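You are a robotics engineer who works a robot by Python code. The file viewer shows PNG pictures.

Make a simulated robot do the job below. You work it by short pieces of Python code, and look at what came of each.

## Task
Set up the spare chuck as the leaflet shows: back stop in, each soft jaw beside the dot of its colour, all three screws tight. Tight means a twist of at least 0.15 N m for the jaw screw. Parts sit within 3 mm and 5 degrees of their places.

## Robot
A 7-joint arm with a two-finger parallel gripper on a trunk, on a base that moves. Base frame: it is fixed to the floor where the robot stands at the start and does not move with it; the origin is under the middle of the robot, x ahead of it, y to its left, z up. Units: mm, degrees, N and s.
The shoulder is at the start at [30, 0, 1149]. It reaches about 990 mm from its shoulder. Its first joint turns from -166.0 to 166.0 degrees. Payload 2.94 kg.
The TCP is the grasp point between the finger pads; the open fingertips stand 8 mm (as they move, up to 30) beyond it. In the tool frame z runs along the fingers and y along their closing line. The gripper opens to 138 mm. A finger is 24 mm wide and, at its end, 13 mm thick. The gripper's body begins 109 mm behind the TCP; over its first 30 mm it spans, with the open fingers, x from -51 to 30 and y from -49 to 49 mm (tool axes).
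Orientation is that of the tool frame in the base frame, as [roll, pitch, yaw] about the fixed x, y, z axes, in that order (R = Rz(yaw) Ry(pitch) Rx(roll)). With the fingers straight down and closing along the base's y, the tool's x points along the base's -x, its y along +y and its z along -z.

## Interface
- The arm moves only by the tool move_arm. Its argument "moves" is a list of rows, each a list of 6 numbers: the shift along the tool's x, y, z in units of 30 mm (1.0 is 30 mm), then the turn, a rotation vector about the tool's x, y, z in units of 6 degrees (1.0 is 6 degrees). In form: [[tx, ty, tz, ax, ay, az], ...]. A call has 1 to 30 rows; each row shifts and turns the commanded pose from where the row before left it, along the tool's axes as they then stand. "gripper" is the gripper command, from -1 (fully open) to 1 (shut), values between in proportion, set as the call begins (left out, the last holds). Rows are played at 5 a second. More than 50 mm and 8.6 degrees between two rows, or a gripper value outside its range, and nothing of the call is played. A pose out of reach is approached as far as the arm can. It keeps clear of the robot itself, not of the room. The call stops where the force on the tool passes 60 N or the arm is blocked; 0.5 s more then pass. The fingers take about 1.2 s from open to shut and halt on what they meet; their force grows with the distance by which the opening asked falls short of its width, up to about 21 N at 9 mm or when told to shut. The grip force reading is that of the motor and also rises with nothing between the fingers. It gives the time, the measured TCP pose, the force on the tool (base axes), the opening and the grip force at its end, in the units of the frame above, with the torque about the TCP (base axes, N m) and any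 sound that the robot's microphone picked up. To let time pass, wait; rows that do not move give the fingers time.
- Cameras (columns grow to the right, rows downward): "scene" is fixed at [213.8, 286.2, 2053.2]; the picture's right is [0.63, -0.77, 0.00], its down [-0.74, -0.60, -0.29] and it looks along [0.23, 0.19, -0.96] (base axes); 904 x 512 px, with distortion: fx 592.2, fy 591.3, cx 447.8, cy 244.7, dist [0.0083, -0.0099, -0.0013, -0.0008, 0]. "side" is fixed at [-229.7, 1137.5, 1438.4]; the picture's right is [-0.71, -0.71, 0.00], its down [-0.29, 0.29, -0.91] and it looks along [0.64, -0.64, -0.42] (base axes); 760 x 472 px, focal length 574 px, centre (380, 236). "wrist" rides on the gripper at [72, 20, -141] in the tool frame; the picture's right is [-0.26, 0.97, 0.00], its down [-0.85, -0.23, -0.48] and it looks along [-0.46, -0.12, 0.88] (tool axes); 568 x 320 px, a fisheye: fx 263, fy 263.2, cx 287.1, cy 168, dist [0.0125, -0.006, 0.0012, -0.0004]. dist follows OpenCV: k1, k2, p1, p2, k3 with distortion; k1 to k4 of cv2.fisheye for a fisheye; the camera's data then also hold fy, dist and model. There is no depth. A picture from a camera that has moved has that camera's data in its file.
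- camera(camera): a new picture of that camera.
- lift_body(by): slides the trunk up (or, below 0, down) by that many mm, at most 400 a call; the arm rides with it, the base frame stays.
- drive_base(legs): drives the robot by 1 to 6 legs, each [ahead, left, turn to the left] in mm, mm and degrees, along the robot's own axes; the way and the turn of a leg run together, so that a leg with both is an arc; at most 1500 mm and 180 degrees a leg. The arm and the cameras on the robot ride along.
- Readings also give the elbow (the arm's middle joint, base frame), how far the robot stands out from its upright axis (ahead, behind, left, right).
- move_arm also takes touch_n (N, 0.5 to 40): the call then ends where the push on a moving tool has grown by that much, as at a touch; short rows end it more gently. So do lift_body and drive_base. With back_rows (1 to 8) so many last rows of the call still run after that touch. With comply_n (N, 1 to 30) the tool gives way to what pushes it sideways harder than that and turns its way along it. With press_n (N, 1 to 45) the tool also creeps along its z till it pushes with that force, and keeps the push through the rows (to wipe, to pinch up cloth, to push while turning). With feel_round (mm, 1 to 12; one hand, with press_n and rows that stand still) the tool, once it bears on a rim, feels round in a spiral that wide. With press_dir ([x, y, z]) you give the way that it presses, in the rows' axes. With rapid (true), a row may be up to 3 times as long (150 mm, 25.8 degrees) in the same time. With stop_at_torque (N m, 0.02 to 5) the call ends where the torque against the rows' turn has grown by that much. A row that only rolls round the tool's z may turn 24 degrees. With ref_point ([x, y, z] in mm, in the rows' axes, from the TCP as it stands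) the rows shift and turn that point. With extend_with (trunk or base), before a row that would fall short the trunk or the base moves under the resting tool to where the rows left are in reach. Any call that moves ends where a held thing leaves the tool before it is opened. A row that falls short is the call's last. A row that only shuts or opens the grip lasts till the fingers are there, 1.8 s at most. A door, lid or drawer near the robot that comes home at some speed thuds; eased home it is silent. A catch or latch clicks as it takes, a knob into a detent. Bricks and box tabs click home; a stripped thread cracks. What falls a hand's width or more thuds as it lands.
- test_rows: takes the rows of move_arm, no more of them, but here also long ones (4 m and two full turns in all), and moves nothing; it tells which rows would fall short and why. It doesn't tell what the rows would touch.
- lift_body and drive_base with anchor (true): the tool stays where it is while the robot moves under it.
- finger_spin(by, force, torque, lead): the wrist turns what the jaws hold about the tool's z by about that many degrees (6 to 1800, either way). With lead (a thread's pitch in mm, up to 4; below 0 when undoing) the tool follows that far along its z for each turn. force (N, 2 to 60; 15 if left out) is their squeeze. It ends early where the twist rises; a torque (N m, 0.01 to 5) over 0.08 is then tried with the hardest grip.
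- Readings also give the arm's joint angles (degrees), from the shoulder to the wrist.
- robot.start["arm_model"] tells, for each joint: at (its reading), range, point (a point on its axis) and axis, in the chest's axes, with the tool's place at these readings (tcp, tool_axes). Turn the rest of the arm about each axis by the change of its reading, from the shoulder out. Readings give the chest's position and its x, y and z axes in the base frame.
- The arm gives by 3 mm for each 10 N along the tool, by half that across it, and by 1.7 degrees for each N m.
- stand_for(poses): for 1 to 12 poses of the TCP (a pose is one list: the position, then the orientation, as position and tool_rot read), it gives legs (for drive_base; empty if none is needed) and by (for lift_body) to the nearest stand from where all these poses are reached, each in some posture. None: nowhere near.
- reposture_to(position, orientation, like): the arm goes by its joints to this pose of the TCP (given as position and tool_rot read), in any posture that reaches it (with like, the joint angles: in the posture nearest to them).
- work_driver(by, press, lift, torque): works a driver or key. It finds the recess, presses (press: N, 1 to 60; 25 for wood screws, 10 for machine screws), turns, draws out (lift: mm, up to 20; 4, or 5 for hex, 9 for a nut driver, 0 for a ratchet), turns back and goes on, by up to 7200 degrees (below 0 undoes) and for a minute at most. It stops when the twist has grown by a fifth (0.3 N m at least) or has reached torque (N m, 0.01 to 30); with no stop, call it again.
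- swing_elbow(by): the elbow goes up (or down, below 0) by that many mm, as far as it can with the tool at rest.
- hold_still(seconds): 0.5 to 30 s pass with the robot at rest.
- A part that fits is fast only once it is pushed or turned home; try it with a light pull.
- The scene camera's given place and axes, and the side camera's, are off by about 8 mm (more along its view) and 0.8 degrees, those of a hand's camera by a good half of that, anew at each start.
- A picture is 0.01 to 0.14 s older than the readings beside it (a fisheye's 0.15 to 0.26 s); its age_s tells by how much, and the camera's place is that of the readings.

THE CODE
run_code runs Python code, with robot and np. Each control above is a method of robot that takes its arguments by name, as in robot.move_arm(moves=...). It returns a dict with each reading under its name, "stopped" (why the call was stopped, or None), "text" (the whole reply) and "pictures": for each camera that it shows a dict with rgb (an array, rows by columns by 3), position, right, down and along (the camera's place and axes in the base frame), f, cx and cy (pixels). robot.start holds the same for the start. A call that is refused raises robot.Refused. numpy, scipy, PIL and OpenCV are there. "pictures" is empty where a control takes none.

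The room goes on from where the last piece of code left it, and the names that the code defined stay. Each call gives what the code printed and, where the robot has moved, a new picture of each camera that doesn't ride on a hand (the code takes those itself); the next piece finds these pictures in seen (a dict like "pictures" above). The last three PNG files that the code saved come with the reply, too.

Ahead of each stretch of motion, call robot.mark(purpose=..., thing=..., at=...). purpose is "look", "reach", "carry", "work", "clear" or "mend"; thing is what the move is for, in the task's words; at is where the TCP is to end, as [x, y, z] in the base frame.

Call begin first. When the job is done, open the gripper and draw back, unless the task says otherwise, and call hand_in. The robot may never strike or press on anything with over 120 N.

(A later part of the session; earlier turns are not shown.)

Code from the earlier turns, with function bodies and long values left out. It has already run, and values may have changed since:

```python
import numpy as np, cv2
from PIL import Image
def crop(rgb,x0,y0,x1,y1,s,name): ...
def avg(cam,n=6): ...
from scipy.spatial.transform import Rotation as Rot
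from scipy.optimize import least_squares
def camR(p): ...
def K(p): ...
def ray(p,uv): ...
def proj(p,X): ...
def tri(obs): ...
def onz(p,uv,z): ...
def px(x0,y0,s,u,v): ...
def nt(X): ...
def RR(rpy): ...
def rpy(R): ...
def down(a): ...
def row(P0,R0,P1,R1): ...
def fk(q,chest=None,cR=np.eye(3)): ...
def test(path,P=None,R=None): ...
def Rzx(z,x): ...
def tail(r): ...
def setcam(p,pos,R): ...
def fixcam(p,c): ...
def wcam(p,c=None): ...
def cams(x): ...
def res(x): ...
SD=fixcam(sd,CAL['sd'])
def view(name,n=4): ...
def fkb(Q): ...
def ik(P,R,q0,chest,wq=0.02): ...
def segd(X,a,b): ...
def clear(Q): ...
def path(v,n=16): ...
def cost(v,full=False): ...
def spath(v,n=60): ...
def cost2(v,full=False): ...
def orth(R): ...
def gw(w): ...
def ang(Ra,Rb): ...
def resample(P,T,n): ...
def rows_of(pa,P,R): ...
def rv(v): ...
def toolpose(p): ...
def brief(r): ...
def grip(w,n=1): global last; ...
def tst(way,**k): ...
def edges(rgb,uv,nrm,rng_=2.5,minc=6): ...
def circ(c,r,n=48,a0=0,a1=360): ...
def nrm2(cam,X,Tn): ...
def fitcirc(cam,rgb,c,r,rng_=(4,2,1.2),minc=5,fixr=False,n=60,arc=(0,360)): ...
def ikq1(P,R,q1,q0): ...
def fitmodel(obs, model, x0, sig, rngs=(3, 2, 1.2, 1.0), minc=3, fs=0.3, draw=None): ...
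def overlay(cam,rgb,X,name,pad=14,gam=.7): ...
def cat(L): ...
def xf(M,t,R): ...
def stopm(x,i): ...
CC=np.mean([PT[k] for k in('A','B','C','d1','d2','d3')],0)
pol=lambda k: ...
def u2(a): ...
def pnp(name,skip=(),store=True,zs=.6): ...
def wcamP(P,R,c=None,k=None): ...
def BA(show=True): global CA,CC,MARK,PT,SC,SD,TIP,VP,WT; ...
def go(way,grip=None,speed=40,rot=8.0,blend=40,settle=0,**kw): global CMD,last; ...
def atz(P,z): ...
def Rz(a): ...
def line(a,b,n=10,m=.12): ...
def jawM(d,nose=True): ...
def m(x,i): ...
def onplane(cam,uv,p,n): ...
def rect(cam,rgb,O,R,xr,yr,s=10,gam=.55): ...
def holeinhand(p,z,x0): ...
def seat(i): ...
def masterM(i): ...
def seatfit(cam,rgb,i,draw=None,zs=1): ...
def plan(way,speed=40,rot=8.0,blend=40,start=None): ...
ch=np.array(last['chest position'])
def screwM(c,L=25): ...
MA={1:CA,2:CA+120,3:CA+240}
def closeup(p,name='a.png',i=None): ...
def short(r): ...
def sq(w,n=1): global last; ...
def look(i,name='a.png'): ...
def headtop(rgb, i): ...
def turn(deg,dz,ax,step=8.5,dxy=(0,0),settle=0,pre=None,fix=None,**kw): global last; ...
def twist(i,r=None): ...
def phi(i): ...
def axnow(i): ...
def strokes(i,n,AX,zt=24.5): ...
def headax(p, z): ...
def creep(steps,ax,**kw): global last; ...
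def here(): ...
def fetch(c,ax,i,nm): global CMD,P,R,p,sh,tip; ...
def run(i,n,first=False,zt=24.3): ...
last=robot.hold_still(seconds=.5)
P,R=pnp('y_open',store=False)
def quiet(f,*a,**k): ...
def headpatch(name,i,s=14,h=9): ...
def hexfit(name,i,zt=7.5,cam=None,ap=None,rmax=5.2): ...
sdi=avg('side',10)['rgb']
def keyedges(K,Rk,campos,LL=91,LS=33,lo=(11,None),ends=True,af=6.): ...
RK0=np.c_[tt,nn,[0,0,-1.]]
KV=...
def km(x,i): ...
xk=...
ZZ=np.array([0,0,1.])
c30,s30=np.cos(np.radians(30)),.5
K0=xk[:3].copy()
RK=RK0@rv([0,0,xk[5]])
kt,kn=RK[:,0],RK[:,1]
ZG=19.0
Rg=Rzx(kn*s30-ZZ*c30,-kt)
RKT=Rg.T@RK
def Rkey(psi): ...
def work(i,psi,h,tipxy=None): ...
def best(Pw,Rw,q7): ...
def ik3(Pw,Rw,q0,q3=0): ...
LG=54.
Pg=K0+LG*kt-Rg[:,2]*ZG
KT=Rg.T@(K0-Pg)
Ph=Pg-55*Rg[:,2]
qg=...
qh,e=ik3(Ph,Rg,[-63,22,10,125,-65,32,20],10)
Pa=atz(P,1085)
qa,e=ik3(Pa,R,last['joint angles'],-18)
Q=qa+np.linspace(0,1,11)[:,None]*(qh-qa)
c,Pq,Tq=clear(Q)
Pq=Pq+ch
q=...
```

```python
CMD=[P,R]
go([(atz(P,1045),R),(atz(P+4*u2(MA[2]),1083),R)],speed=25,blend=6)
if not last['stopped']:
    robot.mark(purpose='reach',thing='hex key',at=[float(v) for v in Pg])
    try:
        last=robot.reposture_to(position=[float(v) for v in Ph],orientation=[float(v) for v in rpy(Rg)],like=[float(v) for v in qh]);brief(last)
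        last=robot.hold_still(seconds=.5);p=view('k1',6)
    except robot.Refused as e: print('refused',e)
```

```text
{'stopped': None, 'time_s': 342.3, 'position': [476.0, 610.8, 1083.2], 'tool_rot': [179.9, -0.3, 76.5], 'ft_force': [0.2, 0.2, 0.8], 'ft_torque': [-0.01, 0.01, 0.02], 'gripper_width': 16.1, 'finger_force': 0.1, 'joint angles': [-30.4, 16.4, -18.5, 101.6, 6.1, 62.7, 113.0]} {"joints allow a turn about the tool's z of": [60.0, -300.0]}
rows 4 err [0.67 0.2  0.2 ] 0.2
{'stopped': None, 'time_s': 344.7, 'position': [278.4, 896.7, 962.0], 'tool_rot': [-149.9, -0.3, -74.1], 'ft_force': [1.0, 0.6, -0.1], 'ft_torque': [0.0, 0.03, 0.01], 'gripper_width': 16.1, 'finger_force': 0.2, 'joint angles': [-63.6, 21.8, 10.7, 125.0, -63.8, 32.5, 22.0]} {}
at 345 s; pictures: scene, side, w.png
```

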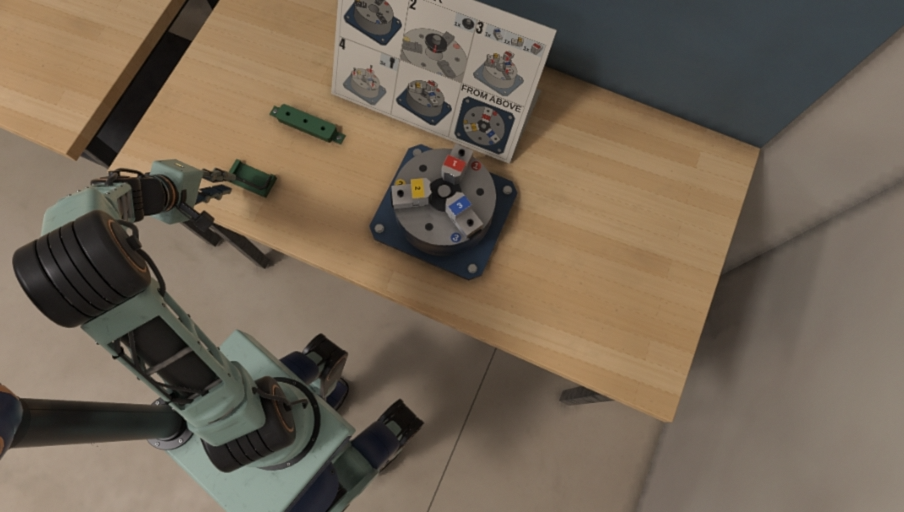

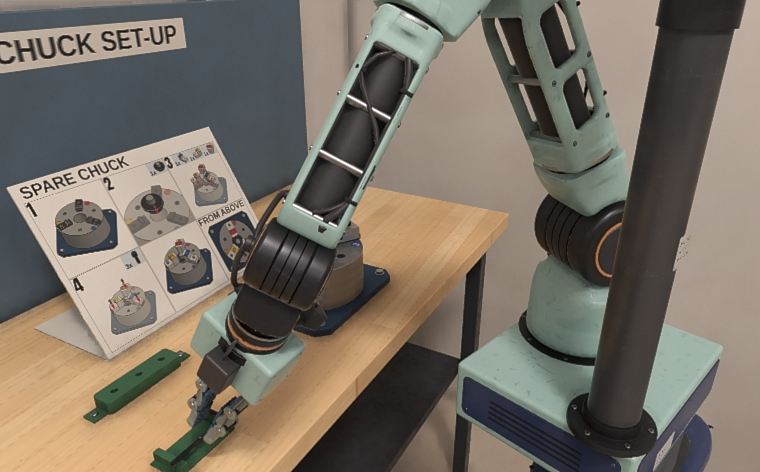

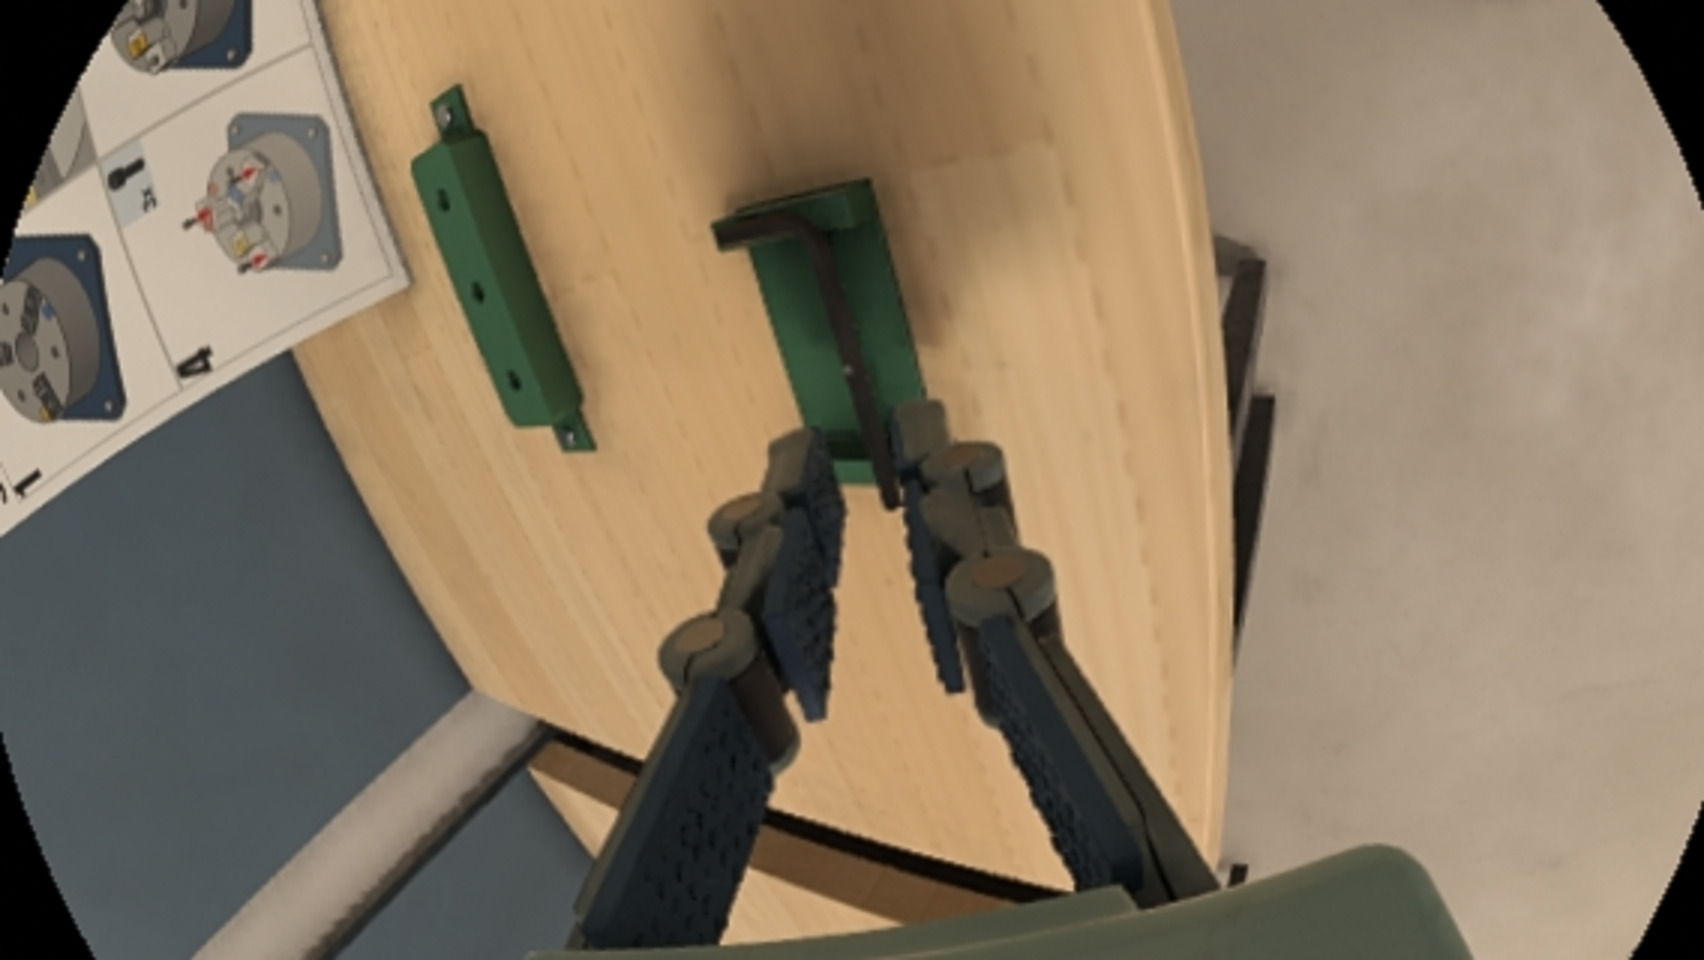

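```python
P,R=toolpose(p);cam=wcamP(P,R)
x=fitmodel([(cam,p['rgb'])],lambda x,i:keyedges(x[:3],RK@rv(x[3:6]),cam['position'],91,32.4),np.r_[K0,0,0,0],[.8,.8,.8,.1,.1,.2],rngs=(2.5,2,1.5,1.2),draw=['a.png'])
print('key offset in tool axes',R.T@(x[:3]-K0));P=P-(x[:3]-K0);cam=wcamP(P,R)
# rest: front and back edges of the floor plate, in three views
def rest(x,i):
    nf,nb,zf=x;f=lambda s,n,z:K0+s*kt+n*kn+z*ZZ
    return cat([line(f(22,nf,zf),f(58,nf,zf),12,0),line(f(22,nb,zf),f(58,nb,zf),12,0)])
obs=[(cam,p['rgb']),KV[0],(SD,sdi)]
ims=[]
for c,rgb in obs:
    ims.append(rect(c,rgb,K0-16*ZZ,np.c_[kt,-kn,ZZ],(-25,105),(-45,25),s=6))
Image.fromarray(np.vstack(ims)).save('b.png')
for c,_ in obs: d=K0+40*kt-16*ZZ-c['position'];print('dn/dz',d@kn/-d[2])
```

```text
fit [329.07 854.13 900.19  -0.     0.06   0.08] sg [0.24 0.15 0.32 0.1  0.09 0.13] n 54 med 0.17 inl 0.91
a.png origin 223 55 scale 8
key offset in tool axes [ 1.22 -0.46 -1.92]
dn/dz 0.6601955109380998
dn/dz -0.5610517977083552
dn/dz 0.8454930719549522
at 345 s; pictures: a.png, b.png
```

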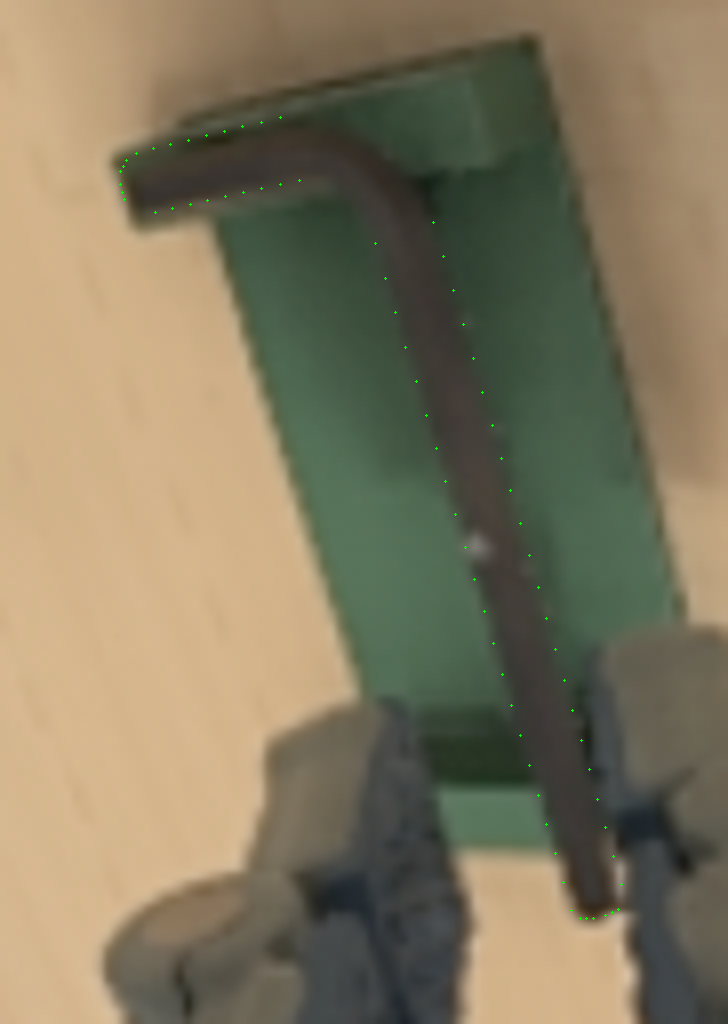

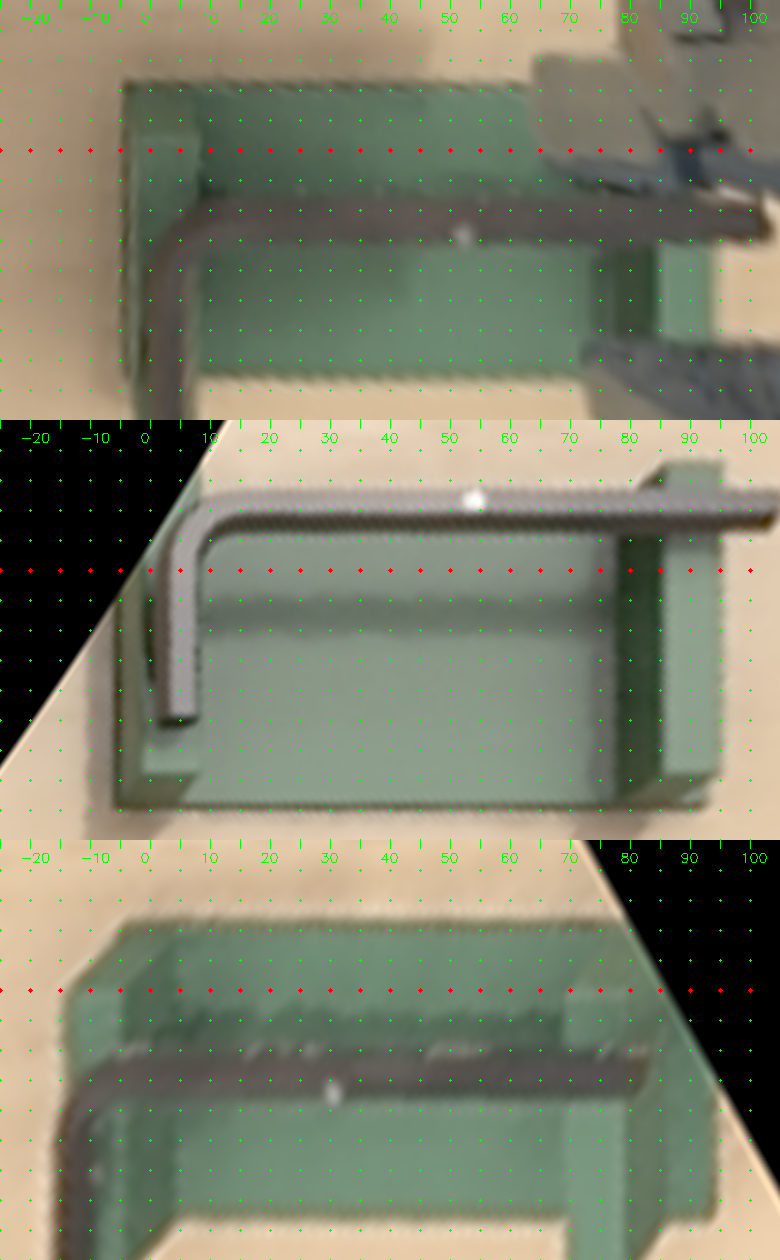

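```python
ZG=19.8;Pg=K0+LG*kt-Rg[:,2]*ZG;KT=Rg.T@(K0-Pg)
CMD=[P,R]
go([(Pg-25*Rg[:,2],Rg),(Pg-6*Rg[:,2],Rg)],grip=12.5,speed=12,blend=8)
if not last['stopped']: go([(Pg,Rg)],speed=2,touch_n=3,settle=2)
p=view('k2',6);P,R=toolpose(p);cam=wcamP(P,R)
x=fitmodel([(cam,p['rgb'])],lambda x,i:keyedges(x[:3],RK@rv(x[3:6]),cam['position'],91,32.4,lo=(11,60)),np.r_[K0,0,0,0],[.8,.8,.8,.1,.1,.2],rngs=(2.5,2,1.5,1.2),draw=['a.png'])
print('key corner in tool axes',R.T@(x[:3]-P))
crop(avg('side',6)['rgb'],140,380,260,472,8,'b.png')
```

```text
{'stopped': None, 'time_s': 346.6, 'position': [301.1, 902.7, 921.3], 'tool_rot': [-149.9, 0.0, -74.3], 'ft_force': [-0.1, -0.3, 0.9], 'ft_torque': [0.0, -0.01, 0.0], 'gripper_width': 12.7, 'finger_force': 0.1, 'joint angles': [-64.0, 28.4, 6.8, 123.1, -72.1, 28.4, 28.8]} {"joints allow a turn about the tool's z of": [210.0, -200.0]}
rows 5 err [-1.09 -1.21  0.66] 0.12
{'stopped': None, 'time_s': 348.1, 'position': [304.7, 902.8, 917.2], 'tool_rot': [-149.9, 0.0, -74.3], 'ft_force': [0.6, -0.2, -1.0], 'ft_torque': [0.06, 0.02, 0.03], 'gripper_width': 12.7, 'finger_force': 0.0, 'joint angles': [-64.1, 29.2, 6.3, 122.9, -73.1, 28.0, 29.7]} {'mean force': [-0.09, 0.24, -0.12], "joints allow a turn about the tool's z of": [210.0, -200.0]}
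rows 7 err [-0.37 -1.93  1.76] 0.12
fit [330.01 854.63 898.33   0.01  -0.01  -0.05] sg [0.36 0.2  0.48 0.1  0.1  0.14] n 45 med 0.25 inl 0.82
a.png origin 212 66 scale 9
key corner in tool axes [53.63  0.   22.89]
at 348 s; pictures: scene, side, w.png, a.png, b.png
```

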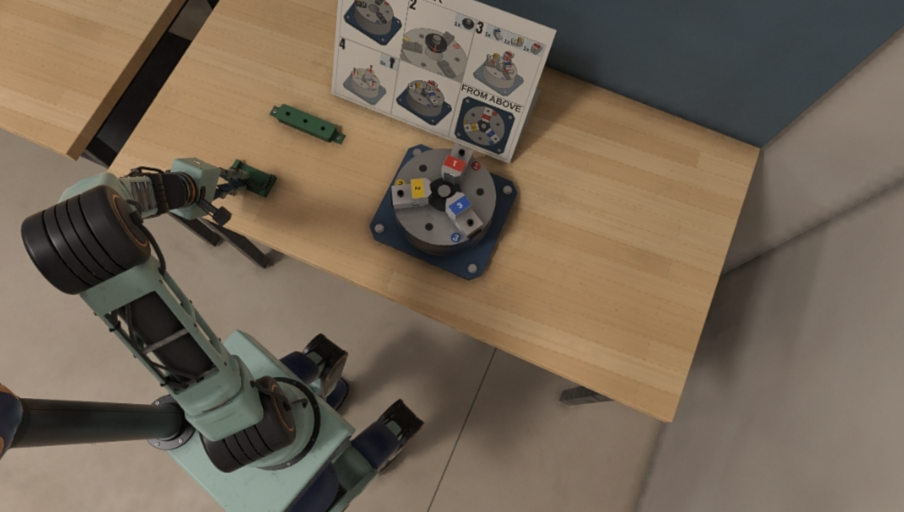

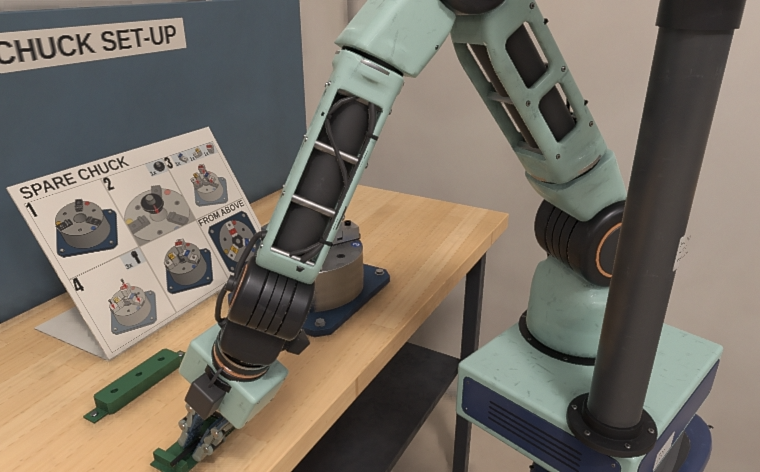

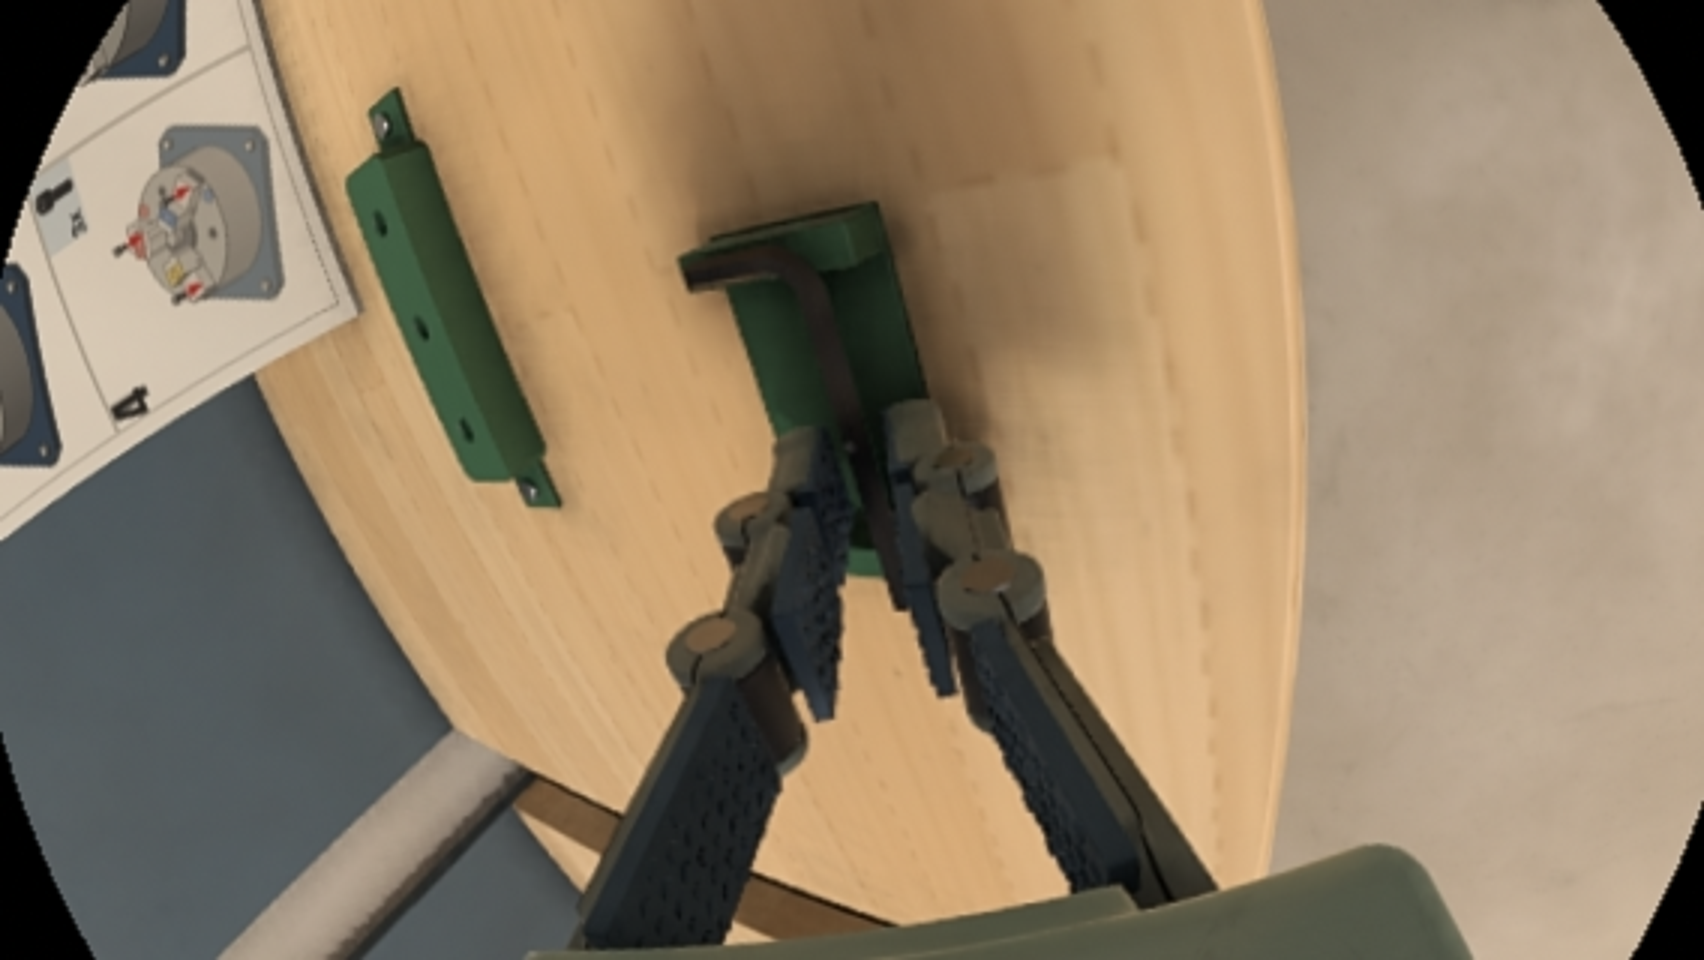

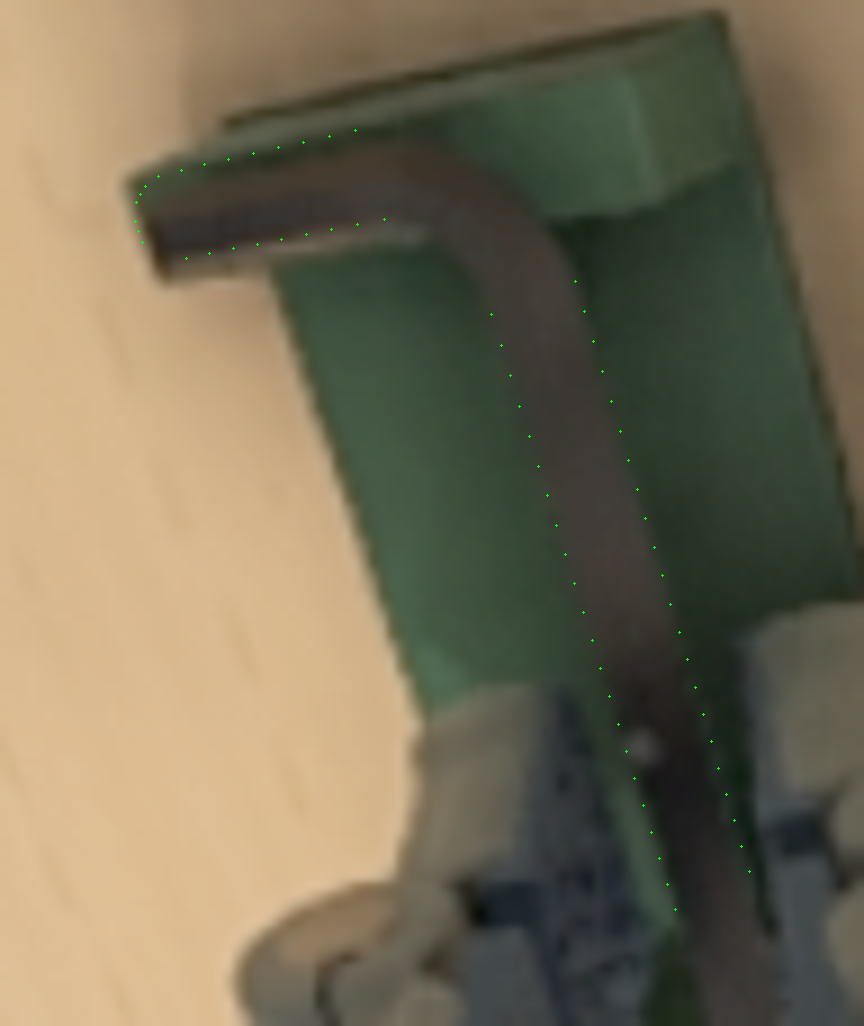

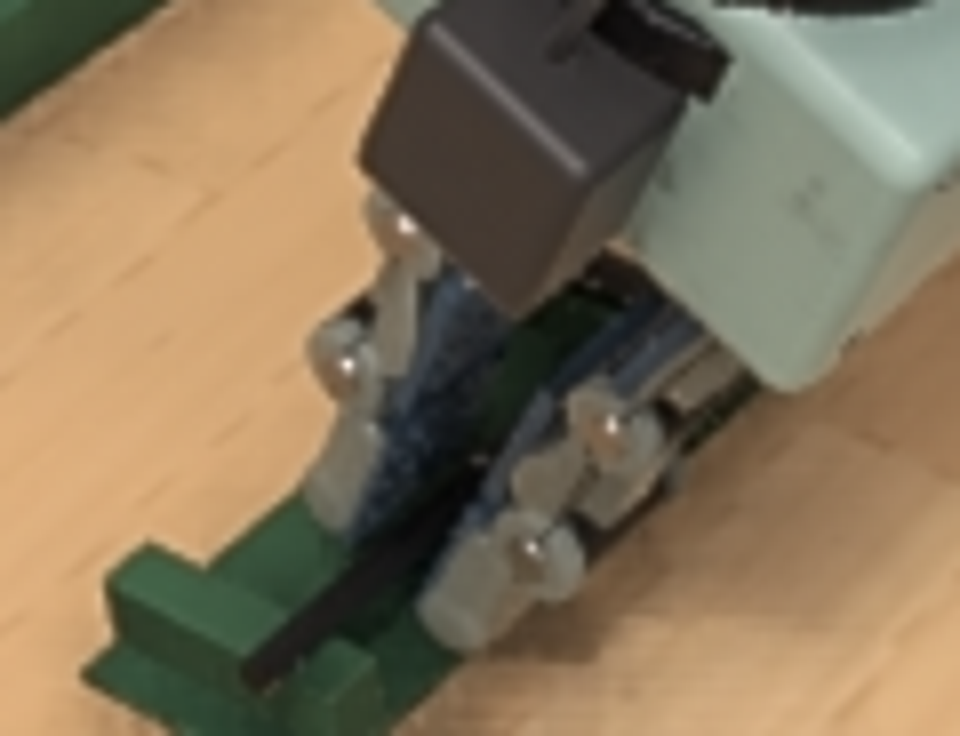

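```python
last=robot.move_arm(moves=[[0,0,1/30,0,0,0]]*3,touch_n=3);short(last)
if np.linalg.norm(last['ft_force'])<3:
    sq(0,3)
p=view('k3',6);P,R=toolpose(p);print('key corner in tool axes',R.T@(K0-P))
GRASP=(P.copy(),R.copy())
crop(avg('side',6)['rgb'],140,380,260,472,8,'b.png')
crop((255*(p['rgb']/255.)**.7).astype(np.uint8),212,60,332,210,7,'a.png')
```

```text
349.2 [306.1, 904.0, 914.4] yaw -74.3 F [-1.1, -1.3, 3.3] T [-0.05, 0.07, 0.01] w 12.7 0.1 | None {}
key corner in tool axes [52.58  0.94 18.88]
at 349 s; pictures: scene, side, w.png, b.png, a.png
```

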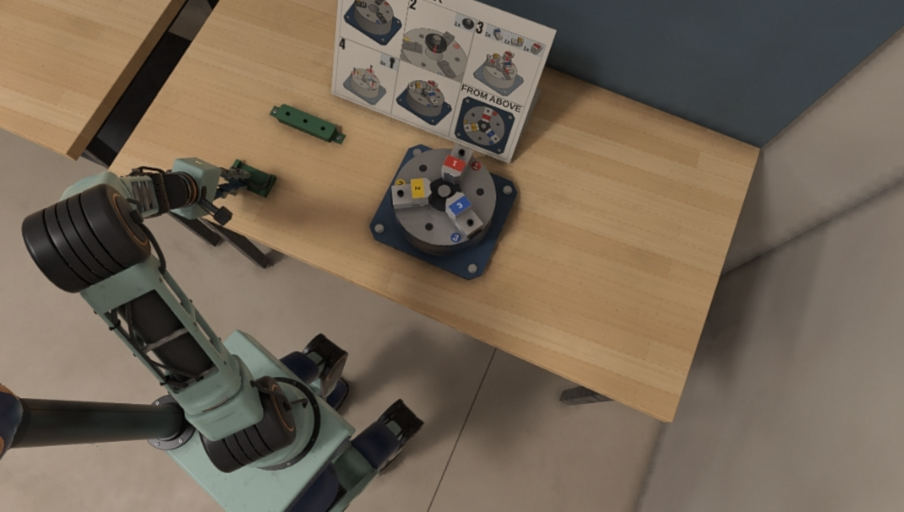

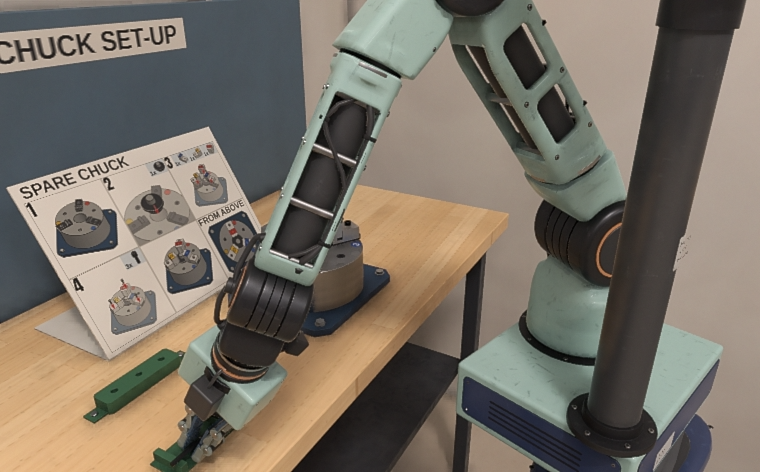

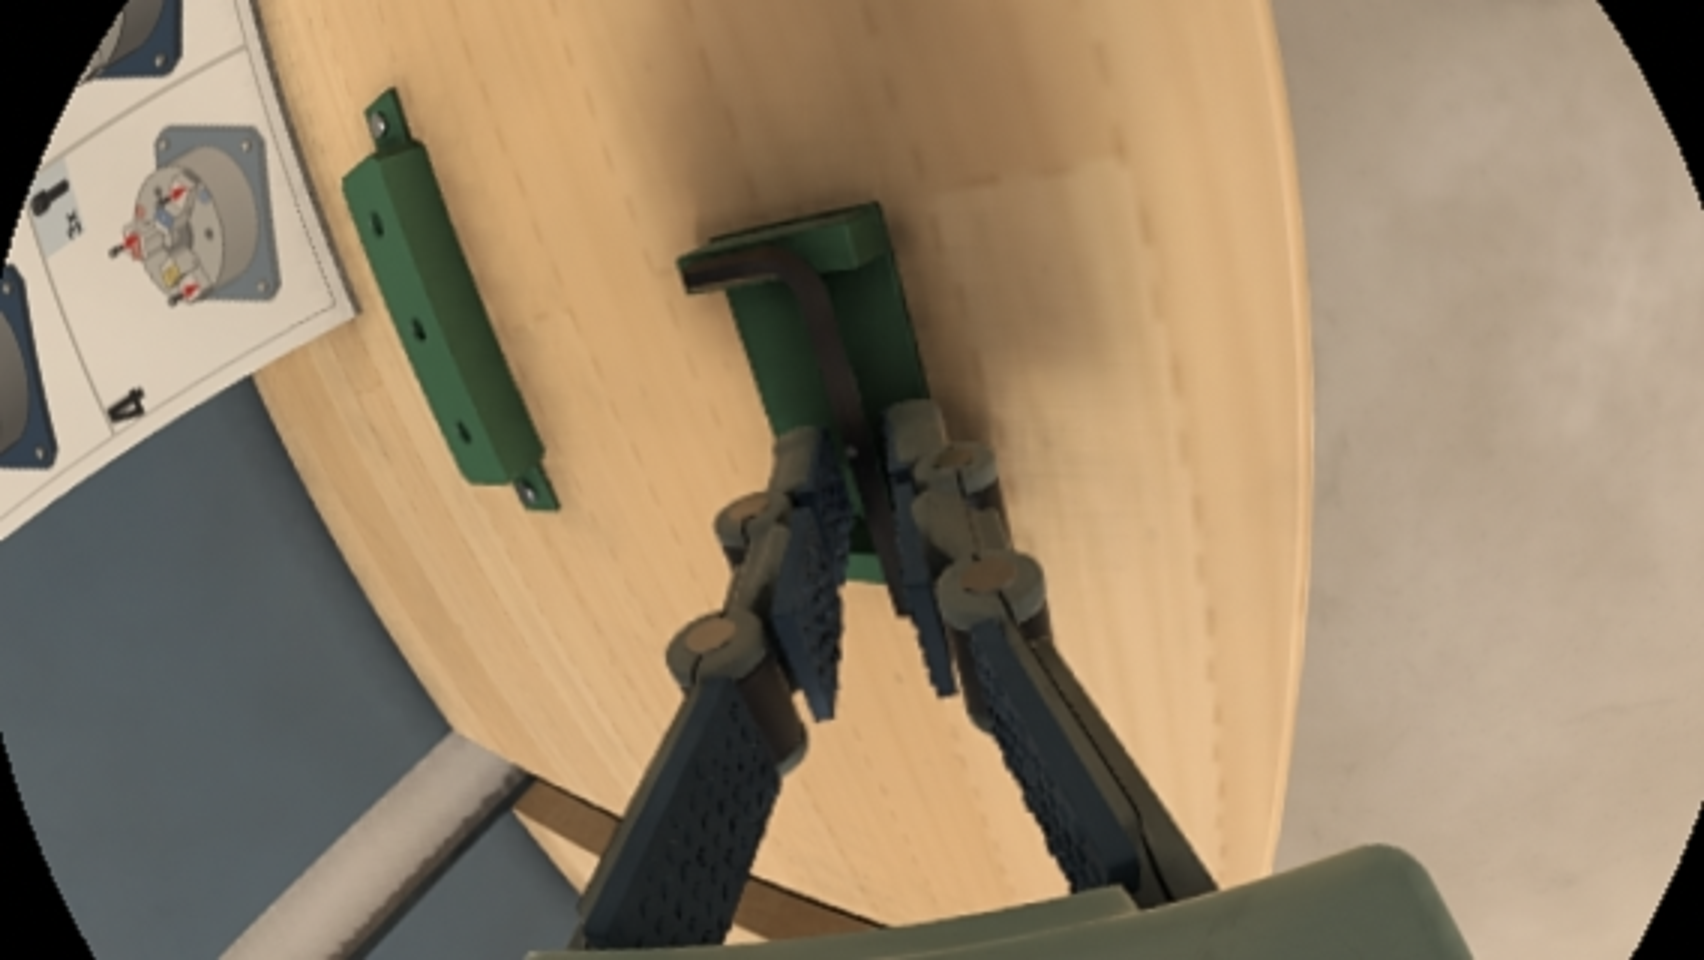

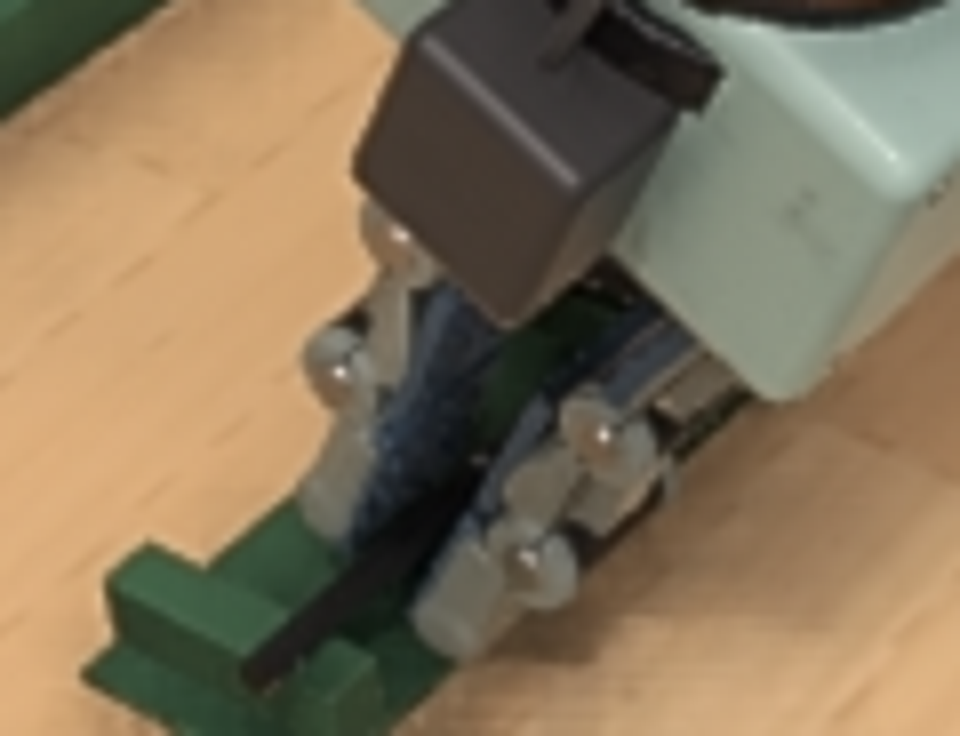

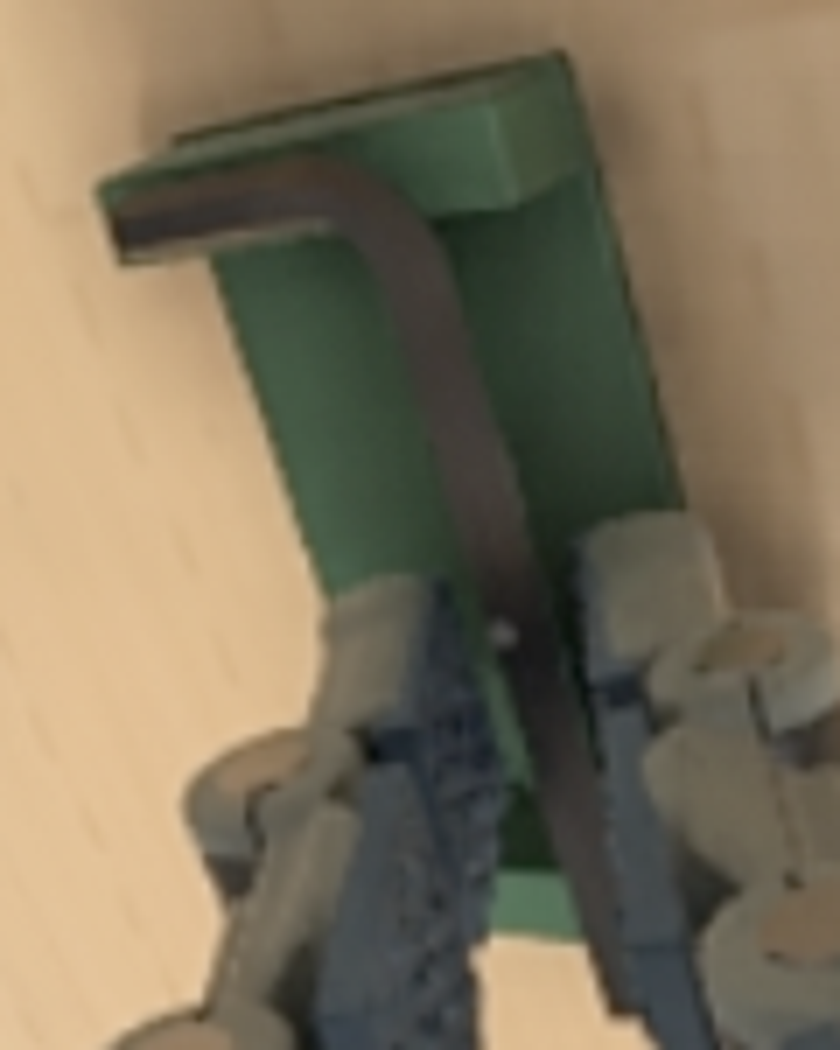

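```python
sq(0,3)
p=view('k4',6);P,R=toolpose(p);print('key corner in tool axes',R.T@(K0-P))
GRASP=(P.copy(),R.copy())
crop(avg('side',6)['rgb'],140,380,260,472,8,'b.png')
crop((255*(p['rgb']/255.)**.7).astype(np.uint8),212,60,332,210,7,'a.png')
```

```text
350.2 [306.1, 904.0, 914.3] yaw -74.3 F [0.33, -0.01, 0.22] T [-0.04, 0.0, -0.01] w 6.3 20.2 | None {}
key corner in tool axes [52.58  0.91 18.84]
at 350 s; pictures: scene, side, w.png, b.png, a.png
```

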